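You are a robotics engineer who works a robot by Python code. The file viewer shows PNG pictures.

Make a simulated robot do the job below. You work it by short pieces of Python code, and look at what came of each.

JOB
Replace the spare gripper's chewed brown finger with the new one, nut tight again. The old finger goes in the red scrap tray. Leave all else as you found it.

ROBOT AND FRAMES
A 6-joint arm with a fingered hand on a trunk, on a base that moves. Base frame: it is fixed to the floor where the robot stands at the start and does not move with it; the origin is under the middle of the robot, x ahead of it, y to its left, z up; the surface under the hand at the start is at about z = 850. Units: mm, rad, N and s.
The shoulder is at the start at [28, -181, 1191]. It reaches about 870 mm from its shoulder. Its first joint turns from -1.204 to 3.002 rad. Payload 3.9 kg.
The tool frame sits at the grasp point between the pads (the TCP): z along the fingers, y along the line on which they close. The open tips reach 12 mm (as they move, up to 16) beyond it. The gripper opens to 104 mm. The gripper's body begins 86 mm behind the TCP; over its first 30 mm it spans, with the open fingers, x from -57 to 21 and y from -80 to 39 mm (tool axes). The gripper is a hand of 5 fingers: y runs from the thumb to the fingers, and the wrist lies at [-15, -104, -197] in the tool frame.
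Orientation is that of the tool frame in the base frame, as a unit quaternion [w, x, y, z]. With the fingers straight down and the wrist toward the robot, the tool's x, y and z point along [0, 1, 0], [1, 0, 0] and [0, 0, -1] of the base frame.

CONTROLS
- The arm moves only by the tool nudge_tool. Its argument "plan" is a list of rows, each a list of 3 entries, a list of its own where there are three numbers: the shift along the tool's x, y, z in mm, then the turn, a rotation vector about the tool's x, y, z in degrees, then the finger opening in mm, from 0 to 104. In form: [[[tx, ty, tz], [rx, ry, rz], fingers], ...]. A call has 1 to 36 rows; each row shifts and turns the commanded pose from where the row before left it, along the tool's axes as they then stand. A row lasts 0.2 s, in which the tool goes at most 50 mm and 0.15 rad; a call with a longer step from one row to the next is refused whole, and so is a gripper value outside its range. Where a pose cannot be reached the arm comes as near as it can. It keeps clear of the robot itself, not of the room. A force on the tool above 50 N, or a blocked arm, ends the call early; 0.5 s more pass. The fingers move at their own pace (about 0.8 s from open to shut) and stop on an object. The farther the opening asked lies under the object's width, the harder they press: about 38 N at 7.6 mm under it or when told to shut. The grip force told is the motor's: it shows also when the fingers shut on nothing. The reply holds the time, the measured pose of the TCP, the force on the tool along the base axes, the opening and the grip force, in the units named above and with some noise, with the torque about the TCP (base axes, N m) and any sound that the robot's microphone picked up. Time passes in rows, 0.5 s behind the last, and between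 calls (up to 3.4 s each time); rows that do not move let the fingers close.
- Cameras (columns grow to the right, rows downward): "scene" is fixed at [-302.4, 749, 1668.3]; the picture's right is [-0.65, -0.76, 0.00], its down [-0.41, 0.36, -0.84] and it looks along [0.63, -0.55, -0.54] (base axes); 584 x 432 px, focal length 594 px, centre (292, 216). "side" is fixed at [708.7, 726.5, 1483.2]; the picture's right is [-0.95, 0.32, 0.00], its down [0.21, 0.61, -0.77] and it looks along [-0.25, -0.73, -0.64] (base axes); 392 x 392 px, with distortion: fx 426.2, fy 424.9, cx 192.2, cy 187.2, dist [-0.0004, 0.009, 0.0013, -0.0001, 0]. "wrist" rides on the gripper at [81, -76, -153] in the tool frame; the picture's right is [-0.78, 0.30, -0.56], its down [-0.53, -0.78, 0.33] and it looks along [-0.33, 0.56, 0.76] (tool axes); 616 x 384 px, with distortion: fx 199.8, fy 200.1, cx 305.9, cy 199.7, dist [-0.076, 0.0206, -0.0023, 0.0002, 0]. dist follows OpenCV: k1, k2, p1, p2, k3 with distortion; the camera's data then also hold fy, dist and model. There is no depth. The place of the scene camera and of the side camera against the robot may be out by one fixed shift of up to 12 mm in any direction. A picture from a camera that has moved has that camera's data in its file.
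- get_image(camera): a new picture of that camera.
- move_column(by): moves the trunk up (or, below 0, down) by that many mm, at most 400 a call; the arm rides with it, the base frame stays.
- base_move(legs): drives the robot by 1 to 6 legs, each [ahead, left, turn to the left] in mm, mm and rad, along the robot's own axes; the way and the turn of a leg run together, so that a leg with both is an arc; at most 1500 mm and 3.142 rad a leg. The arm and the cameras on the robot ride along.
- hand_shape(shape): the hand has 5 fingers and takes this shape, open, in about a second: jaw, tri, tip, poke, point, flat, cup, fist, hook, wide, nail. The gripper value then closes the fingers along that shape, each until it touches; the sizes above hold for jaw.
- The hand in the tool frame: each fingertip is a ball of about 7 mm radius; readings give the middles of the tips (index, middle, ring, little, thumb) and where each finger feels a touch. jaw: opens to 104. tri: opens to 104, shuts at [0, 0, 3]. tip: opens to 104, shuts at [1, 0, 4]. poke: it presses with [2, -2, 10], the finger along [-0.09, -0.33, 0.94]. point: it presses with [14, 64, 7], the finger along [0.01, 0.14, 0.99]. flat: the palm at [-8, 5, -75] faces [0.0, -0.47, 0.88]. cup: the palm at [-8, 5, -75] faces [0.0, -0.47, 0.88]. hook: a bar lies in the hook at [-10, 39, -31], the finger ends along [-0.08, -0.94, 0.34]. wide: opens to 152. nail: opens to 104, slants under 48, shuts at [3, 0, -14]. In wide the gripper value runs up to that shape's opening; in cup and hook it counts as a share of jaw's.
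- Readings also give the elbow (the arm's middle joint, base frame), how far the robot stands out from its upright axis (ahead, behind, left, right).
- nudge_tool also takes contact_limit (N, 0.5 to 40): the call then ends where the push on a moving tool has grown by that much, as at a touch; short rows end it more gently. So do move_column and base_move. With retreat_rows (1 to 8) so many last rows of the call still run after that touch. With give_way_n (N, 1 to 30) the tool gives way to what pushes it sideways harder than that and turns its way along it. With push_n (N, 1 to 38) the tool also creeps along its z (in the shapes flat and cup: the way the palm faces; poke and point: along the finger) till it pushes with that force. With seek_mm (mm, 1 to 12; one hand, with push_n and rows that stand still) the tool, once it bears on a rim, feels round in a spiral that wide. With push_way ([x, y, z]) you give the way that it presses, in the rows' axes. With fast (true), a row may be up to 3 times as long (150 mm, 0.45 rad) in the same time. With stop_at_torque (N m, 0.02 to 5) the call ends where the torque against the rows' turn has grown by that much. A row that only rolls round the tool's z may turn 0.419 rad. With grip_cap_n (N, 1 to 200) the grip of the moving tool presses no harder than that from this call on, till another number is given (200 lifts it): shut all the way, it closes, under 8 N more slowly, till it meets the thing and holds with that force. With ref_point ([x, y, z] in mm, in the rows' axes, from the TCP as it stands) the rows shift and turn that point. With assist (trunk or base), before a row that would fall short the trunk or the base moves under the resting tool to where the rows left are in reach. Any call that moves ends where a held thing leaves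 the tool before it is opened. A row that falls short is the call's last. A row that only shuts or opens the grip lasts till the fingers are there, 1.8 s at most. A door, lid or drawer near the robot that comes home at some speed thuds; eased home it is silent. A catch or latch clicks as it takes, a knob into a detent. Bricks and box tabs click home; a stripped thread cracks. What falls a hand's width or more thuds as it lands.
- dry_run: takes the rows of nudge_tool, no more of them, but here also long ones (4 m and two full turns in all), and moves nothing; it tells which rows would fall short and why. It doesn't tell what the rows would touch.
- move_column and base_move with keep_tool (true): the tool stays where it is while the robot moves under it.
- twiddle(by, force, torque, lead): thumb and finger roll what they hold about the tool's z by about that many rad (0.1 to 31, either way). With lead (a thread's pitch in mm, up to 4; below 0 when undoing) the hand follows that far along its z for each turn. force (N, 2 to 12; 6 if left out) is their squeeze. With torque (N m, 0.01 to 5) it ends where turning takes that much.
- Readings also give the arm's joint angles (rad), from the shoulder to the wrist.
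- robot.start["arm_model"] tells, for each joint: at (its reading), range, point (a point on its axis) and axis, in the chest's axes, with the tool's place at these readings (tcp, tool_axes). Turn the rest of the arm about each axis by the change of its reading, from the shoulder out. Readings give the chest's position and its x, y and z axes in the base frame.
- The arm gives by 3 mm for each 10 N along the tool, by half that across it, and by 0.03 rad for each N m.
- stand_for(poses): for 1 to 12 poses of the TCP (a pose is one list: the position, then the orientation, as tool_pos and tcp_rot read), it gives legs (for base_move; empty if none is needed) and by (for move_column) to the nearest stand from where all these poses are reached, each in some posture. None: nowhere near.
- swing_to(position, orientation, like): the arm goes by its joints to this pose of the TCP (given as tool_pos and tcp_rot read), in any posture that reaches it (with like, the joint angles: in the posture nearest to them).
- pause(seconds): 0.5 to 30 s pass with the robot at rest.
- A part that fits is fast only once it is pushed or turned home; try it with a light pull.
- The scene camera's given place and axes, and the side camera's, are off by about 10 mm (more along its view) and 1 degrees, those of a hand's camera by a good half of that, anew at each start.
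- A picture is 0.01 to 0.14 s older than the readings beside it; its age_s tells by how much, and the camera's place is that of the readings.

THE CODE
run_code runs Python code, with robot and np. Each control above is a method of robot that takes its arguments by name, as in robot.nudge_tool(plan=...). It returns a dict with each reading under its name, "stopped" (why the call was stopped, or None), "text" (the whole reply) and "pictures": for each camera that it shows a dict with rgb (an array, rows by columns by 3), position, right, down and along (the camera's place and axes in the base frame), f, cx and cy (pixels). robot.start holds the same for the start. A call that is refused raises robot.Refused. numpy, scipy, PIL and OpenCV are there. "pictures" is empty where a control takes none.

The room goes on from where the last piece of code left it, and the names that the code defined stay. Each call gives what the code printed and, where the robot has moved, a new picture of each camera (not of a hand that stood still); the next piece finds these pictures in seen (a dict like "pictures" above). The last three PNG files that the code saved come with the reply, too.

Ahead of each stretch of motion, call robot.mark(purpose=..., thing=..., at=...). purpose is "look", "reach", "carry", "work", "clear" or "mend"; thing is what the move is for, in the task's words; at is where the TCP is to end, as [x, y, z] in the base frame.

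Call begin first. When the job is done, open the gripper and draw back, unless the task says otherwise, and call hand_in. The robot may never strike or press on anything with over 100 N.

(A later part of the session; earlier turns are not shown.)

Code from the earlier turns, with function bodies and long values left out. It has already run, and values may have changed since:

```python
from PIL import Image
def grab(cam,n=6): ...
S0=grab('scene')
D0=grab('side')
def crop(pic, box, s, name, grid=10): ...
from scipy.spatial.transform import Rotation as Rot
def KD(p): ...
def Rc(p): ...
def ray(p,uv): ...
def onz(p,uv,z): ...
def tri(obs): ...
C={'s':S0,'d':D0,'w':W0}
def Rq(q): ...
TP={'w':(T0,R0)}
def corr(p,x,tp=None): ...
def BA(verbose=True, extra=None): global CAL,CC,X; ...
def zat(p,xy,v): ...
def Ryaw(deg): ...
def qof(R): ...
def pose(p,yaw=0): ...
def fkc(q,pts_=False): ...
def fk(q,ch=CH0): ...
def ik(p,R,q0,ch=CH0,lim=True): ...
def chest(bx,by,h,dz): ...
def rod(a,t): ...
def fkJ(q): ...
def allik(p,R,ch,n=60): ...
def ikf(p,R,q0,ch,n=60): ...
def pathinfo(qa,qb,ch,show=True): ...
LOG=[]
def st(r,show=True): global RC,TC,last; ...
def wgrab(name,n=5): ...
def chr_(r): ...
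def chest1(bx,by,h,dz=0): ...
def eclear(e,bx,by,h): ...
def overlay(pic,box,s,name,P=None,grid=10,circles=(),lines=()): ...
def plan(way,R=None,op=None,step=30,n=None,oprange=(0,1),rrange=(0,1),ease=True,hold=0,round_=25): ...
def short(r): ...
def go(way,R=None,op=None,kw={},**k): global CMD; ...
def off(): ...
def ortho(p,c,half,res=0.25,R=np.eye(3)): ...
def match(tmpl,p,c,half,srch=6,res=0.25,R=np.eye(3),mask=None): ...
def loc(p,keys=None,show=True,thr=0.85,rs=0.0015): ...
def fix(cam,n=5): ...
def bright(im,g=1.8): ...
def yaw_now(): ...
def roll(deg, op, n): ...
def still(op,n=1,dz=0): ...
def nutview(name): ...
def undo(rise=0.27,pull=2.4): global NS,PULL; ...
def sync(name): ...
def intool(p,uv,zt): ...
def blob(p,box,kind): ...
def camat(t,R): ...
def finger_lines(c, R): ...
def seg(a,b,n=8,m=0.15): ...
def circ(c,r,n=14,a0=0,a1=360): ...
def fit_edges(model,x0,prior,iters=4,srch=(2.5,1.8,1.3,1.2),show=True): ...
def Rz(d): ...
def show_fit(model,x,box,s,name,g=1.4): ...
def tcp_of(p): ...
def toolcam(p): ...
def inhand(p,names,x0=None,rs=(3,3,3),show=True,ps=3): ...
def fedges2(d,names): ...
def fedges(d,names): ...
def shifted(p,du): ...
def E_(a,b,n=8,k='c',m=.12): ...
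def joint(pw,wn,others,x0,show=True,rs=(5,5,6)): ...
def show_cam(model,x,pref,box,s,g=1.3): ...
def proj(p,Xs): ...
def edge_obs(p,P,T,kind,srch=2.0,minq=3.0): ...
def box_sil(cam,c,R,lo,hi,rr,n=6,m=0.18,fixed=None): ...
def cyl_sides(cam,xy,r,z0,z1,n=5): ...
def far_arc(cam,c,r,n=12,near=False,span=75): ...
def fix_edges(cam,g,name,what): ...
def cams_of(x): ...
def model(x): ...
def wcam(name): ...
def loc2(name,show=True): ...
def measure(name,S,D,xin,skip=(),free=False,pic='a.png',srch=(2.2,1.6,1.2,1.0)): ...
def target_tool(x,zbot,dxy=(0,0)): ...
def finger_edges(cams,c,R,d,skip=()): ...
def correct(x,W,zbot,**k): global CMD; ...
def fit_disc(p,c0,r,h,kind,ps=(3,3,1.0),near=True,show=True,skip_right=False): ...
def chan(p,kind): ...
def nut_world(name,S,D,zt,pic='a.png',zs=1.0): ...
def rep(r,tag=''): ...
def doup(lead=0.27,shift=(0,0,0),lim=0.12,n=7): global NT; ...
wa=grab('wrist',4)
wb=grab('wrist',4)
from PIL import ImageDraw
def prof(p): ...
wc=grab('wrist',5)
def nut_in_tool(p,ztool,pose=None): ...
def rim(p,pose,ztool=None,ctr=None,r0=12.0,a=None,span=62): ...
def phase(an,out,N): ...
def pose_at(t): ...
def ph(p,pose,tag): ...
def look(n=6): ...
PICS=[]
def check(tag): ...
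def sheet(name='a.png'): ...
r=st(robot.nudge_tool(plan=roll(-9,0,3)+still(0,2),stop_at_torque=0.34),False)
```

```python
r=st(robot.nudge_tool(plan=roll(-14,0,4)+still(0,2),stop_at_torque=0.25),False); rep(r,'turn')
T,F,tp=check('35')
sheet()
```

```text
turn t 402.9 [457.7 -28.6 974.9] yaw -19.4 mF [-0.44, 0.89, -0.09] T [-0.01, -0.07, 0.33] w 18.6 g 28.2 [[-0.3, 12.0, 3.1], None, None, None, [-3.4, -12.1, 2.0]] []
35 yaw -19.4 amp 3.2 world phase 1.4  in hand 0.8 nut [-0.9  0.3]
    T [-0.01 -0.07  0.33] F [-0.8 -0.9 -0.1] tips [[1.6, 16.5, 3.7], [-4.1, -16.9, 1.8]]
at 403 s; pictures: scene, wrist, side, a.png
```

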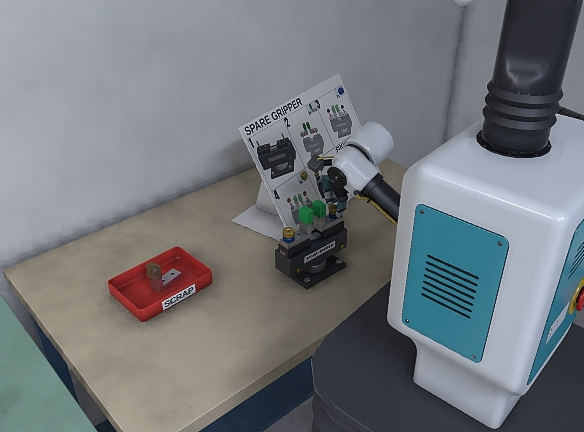

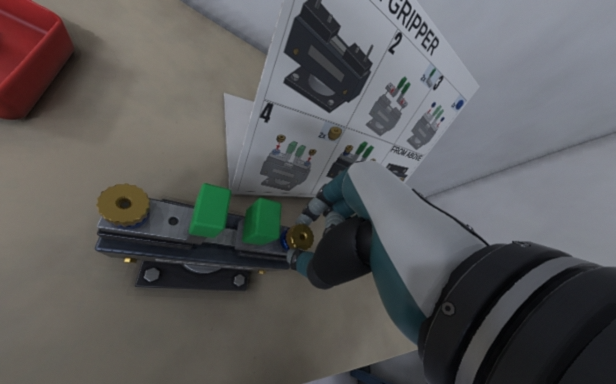

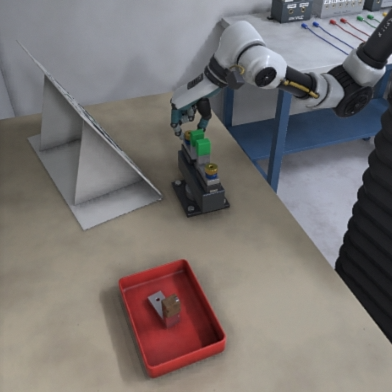

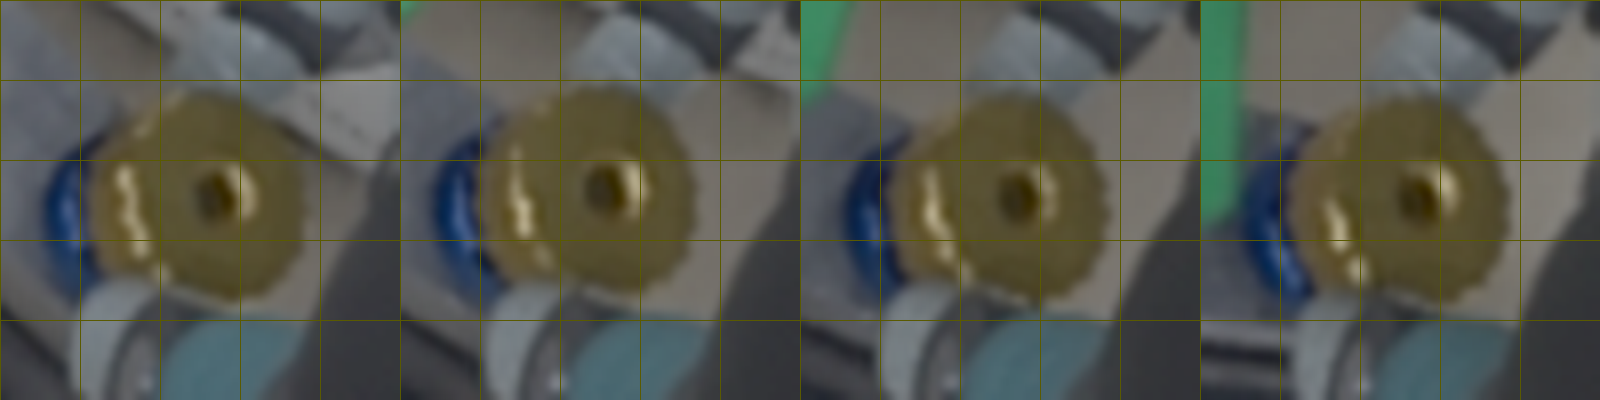

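```python
r=st(robot.nudge_tool(plan=roll(-5,0,2)+still(0,2),stop_at_torque=0.12),False); rep(r,'turn')
T,F,tp=check('40')
sheet()
```

```text
turn t 403.8 [457.3 -28.  976.8] yaw -24.2 mF [0.38, -1.93, 0.34] T [0.01, -0.07, 0.37] w 19.2 g 28.3 [[1.0, 13.7, 2.8], None, None, None, [-1.5, -12.1, 2.1]] []
40 yaw -24.2 amp 3.9 world phase 19.0  in hand 3.2 nut [-0.5  0.6]
    T [ 0.01 -0.07  0.37] F [-0.2 -1.9 -0.6] tips [[1.7, 16.0, 3.1], [-2.5, -17.6, 2.6]]
at 404 s; pictures: scene, wrist, side, a.png
```

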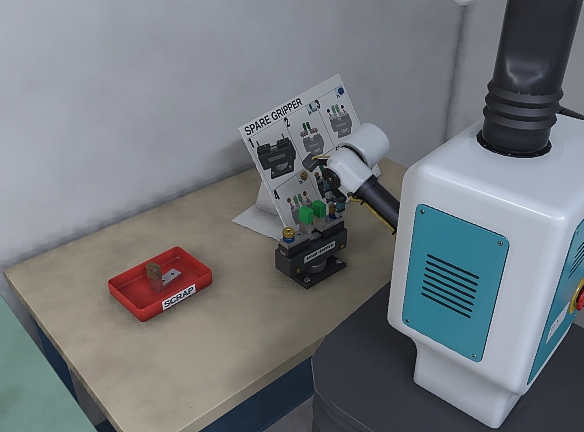

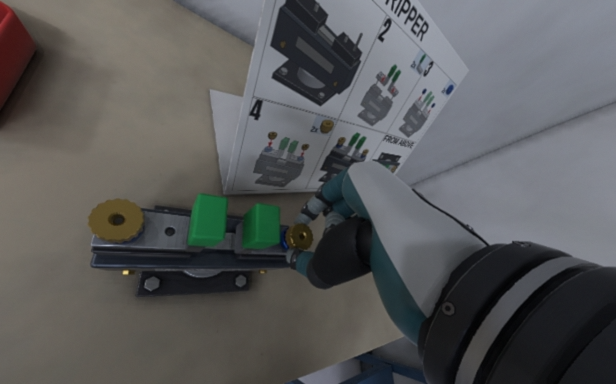

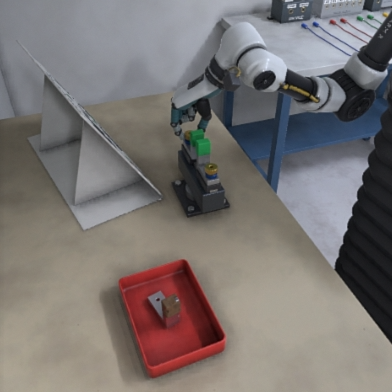

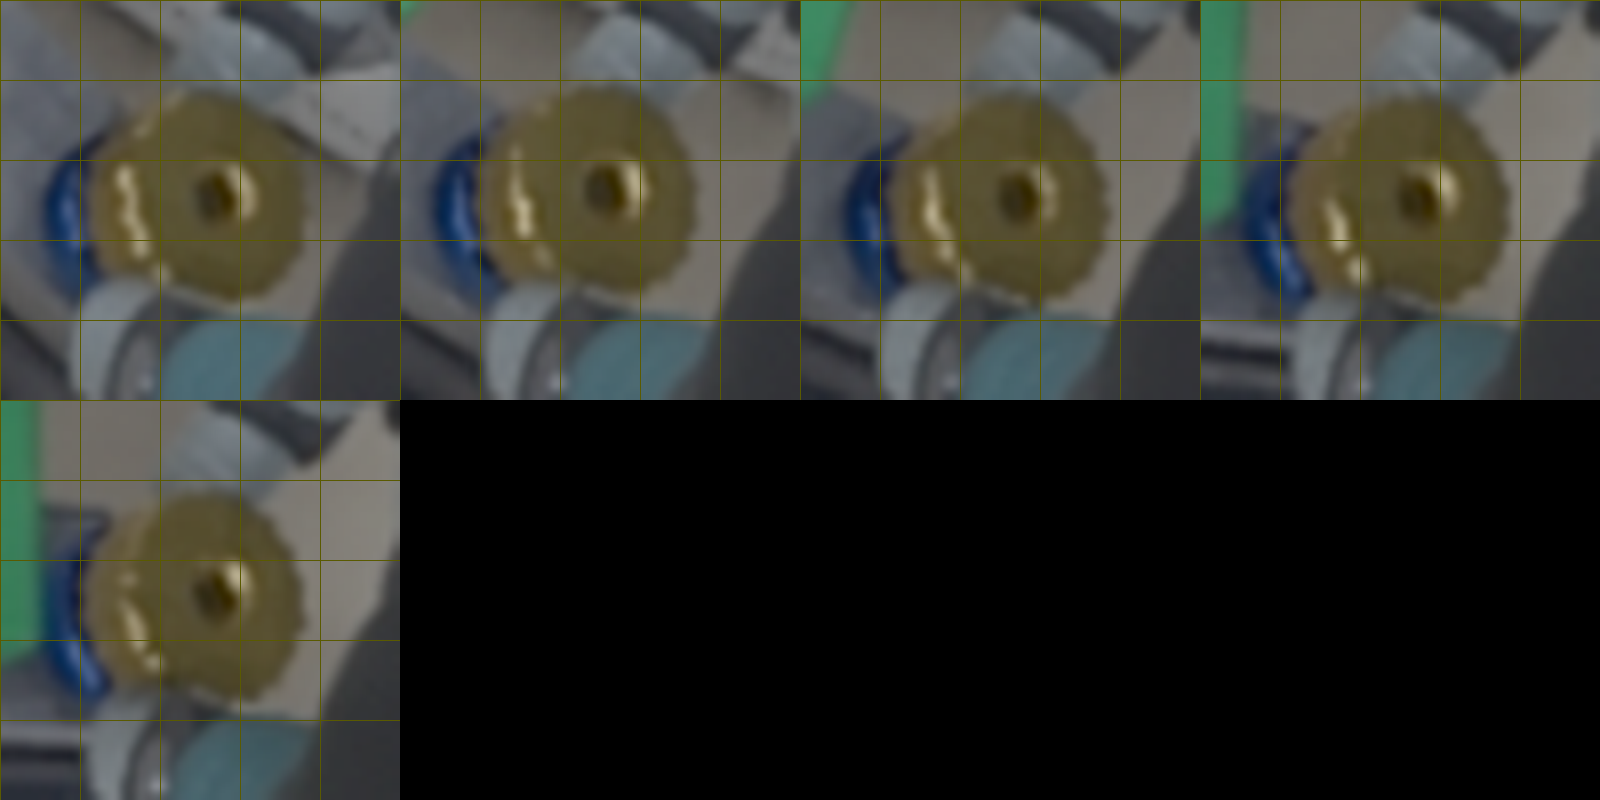

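```python
r=st(robot.nudge_tool(plan=roll(-9,0,3)+still(0,2),stop_at_torque=0.13),False); rep(r,'turn')
T,F,tp=check('49')
sheet()
```

```text
turn t 404.9 [457.6 -27.6 976.7] yaw -33.3 mF [-0.13, -1.86, 0.06] T [0.01, -0.05, 0.41] w 18.9 g 28.1 [[0.9, 12.7, 3.3], None, None, None, [-2.5, -11.7, 2.0]] []
49 yaw -33.3 amp 3.2 world phase 12.4  in hand 5.7 nut [-0.7  1.9]
    T [ 0.01 -0.05  0.41] F [-1.9 -1.2  0.5] tips [[1.7, 16.0, 3.1], [-3.9, -15.8, 1.8]]
at 405 s; pictures: scene, wrist, side, a.png
```

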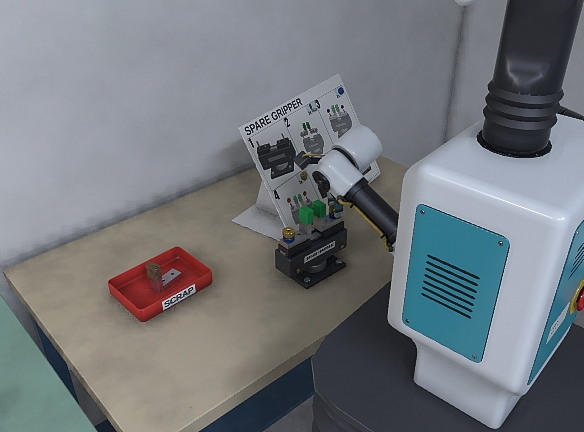

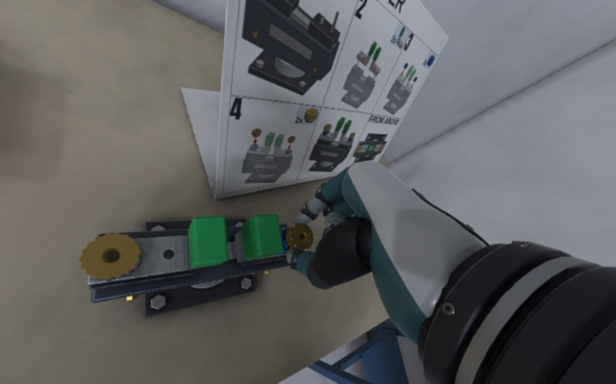

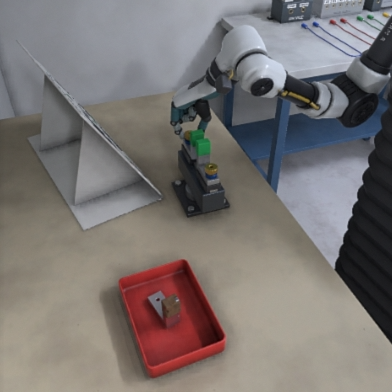

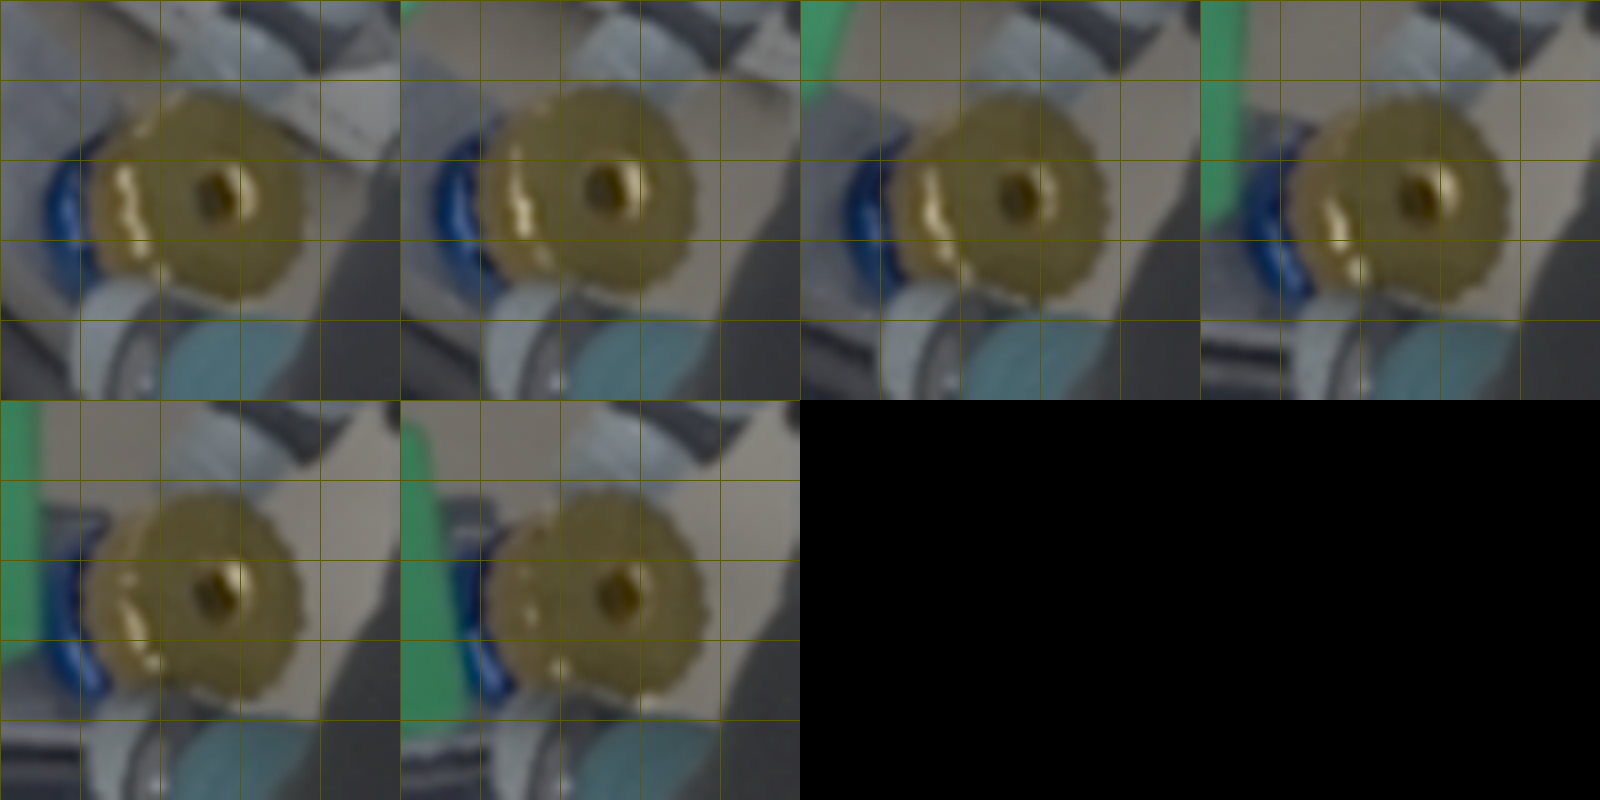

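```python
robot.mark(purpose='clear',thing='nut',at=[435,-85,1085])
CMD=[np.array([457.7,-28.6,975.8]),Ryaw(-33.4),33.0]
rows,end=plan([[457.3,-29.5,1015],[435,-85,1085]],R=Ryaw(0),op=104,n=12,oprange=(0.5,0.95),rrange=(0.0,0.7),round_=22)
rows=still(33,2)+rows
print(robot.dry_run(plan=rows)['text'])
r=st(robot.nudge_tool(plan=rows),False); short(r); CMD=end
S=fix('scene',12); D=fix('side',12); wgrab('w63',8)
crop(S,(265,185,365,295),8,'a.png')
Image.fromarray(np.clip(255*(C['w63']['rgb']/255.)**(1/1.3),0,255).astype(np.uint8)).resize((1540,960),Image.LANCZOS).save('b.png')
im=Image.new('RGB',(1168,864)); im.paste(Image.fromarray(S0['rgb']),(0,0)); im.paste(Image.fromarray(S['rgb']),(584,0)); im.paste(Image.fromarray(D0['rgb']),(96,440)); im.paste(Image.fromarray(D['rgb']),(680,440)); im.save('c.png')
```

```text
would fall short: row 13 (row 13: the arm can't take that pose from this posture; short by 5.0 mm and 0.0 rad; another posture of the arm reaches the last pose; with assist the robot looks for a place from which the rows are in reach)
fingertips at the last pose, as now bent (base frame): [[451.0, -82.0, 1081.0], [433.0, -93.0, 1143.0], [430.0, -110.0, 1150.0], [429.0, -121.0, 1155.0], [419.0, -88.0, 1082.0]]
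t 408.8 stop: None | pos [ 434.1  -81.1 1078.7] rot [ 0.24  0.41 -0.16] F [-0.3, 0.0, -0.4] T [-0.01, 0.02, 0.03] w 101.6 g 0.0 tips [0.1, 56.0, 3.3] [0.6, -58.9, 2.2]
   > out of reach, approached as far as the arm can: row 13 (row 13: the arm can't take that pose from this posture; short by 4.0 mm and 0.0 rad)
   > joints allow a turn about the tool's z of: [0.873, 0.0]
at 409 s; pictures: scene, wrist, side, a.png, b.png, c.png
```

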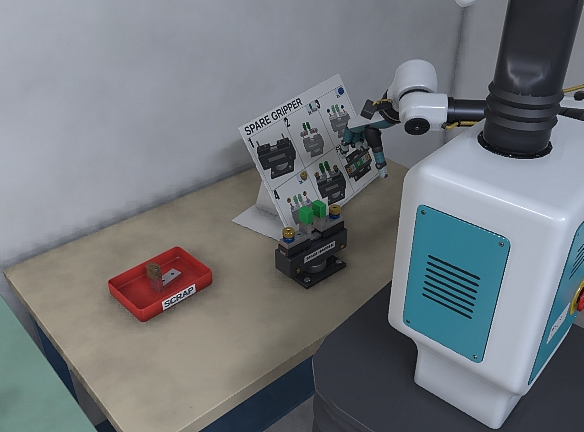

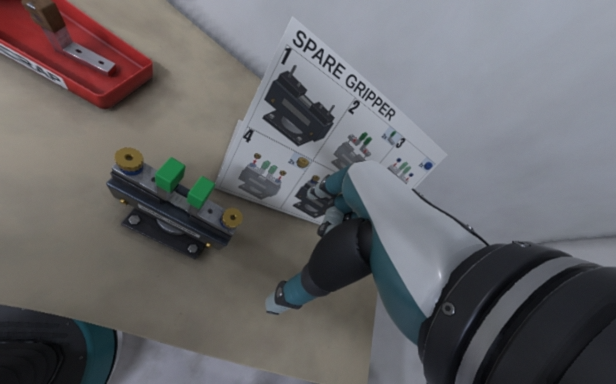

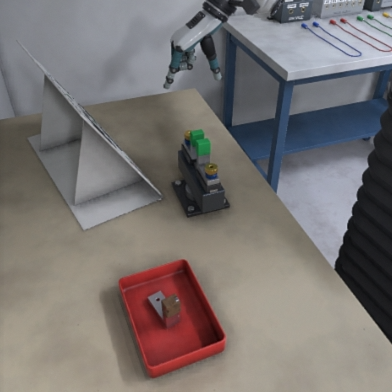

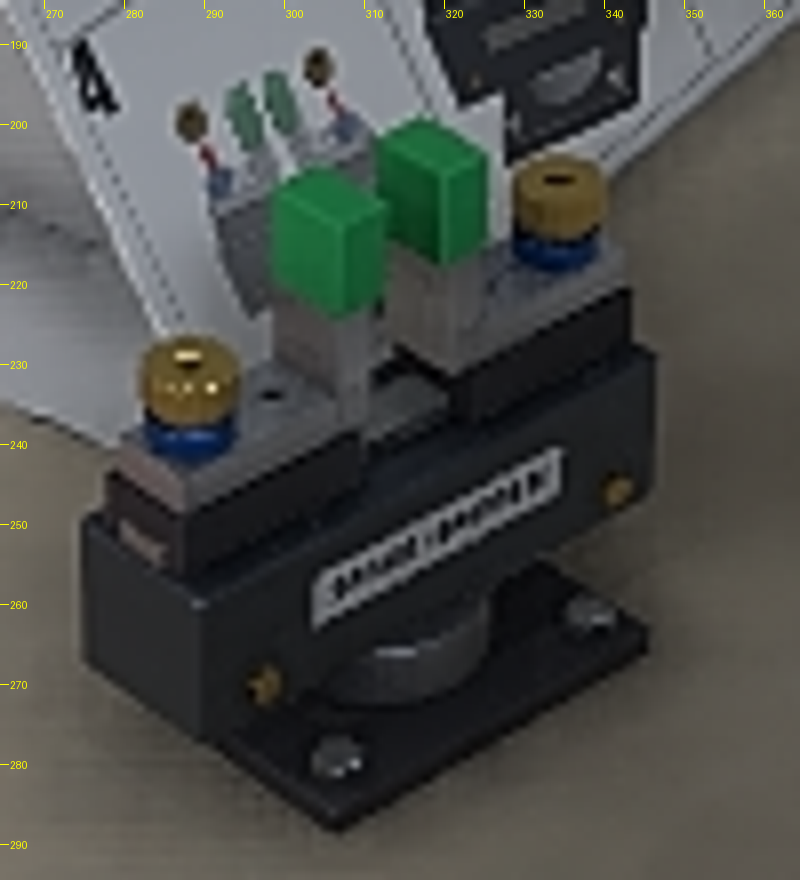

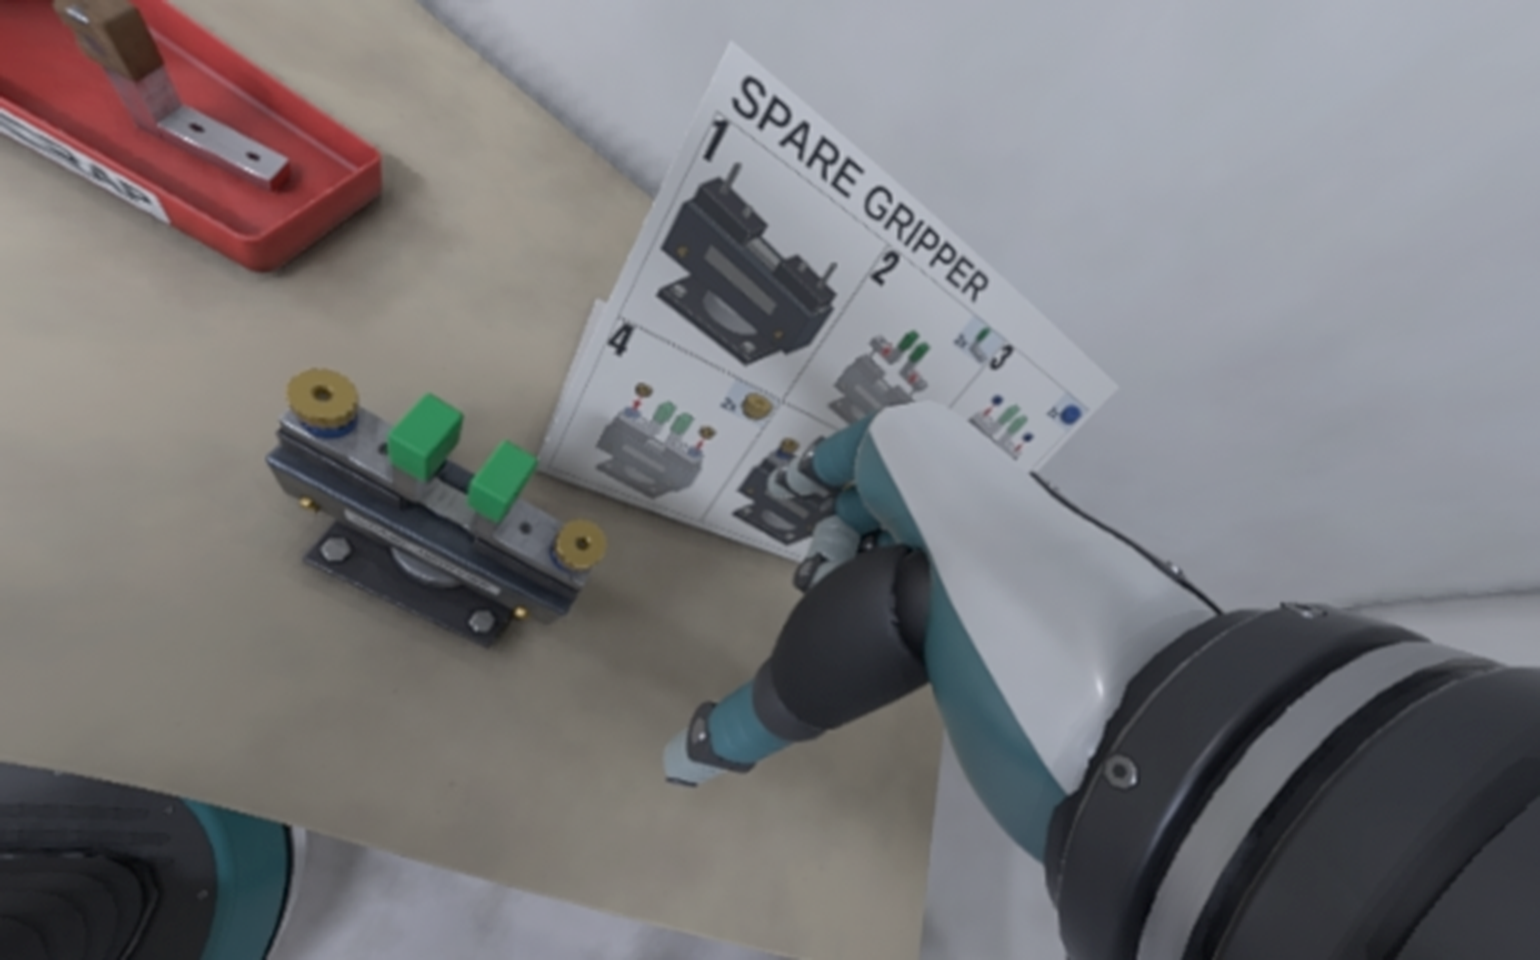

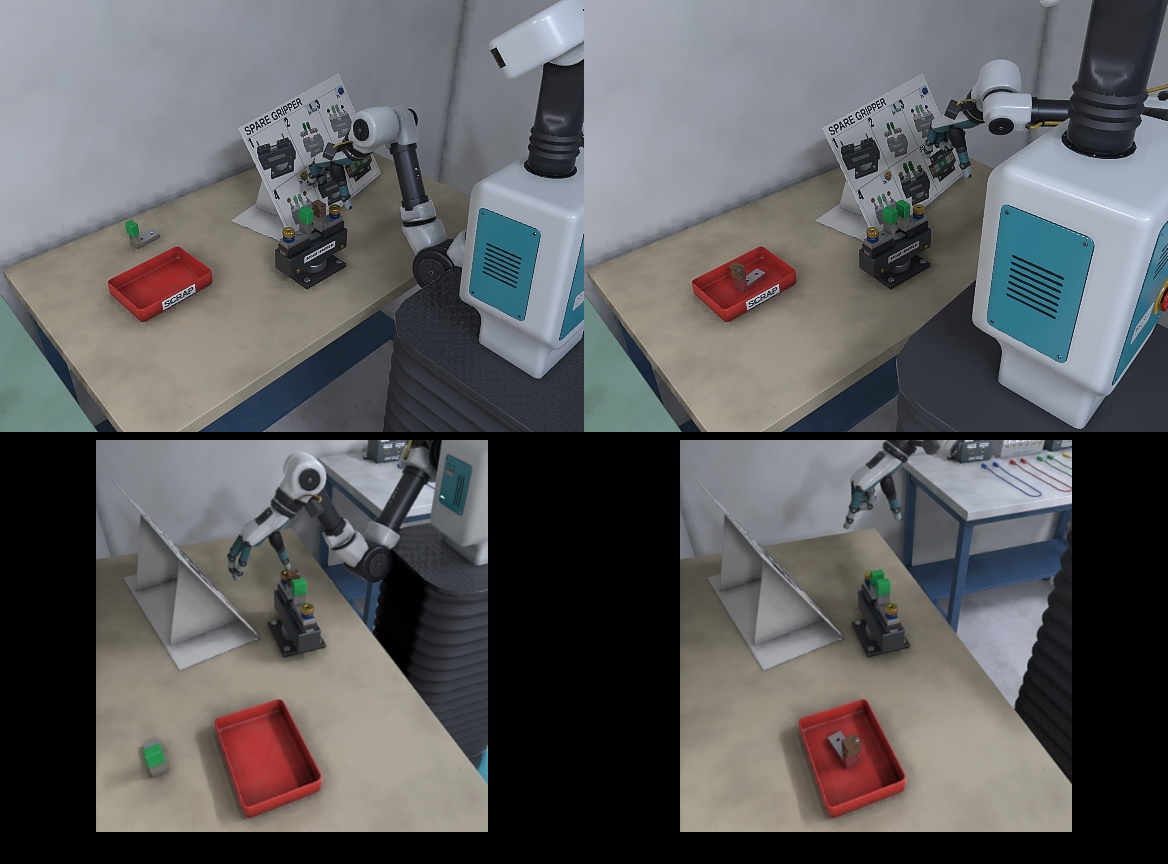

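Request:
hand_in()

```text
Handed in.
```

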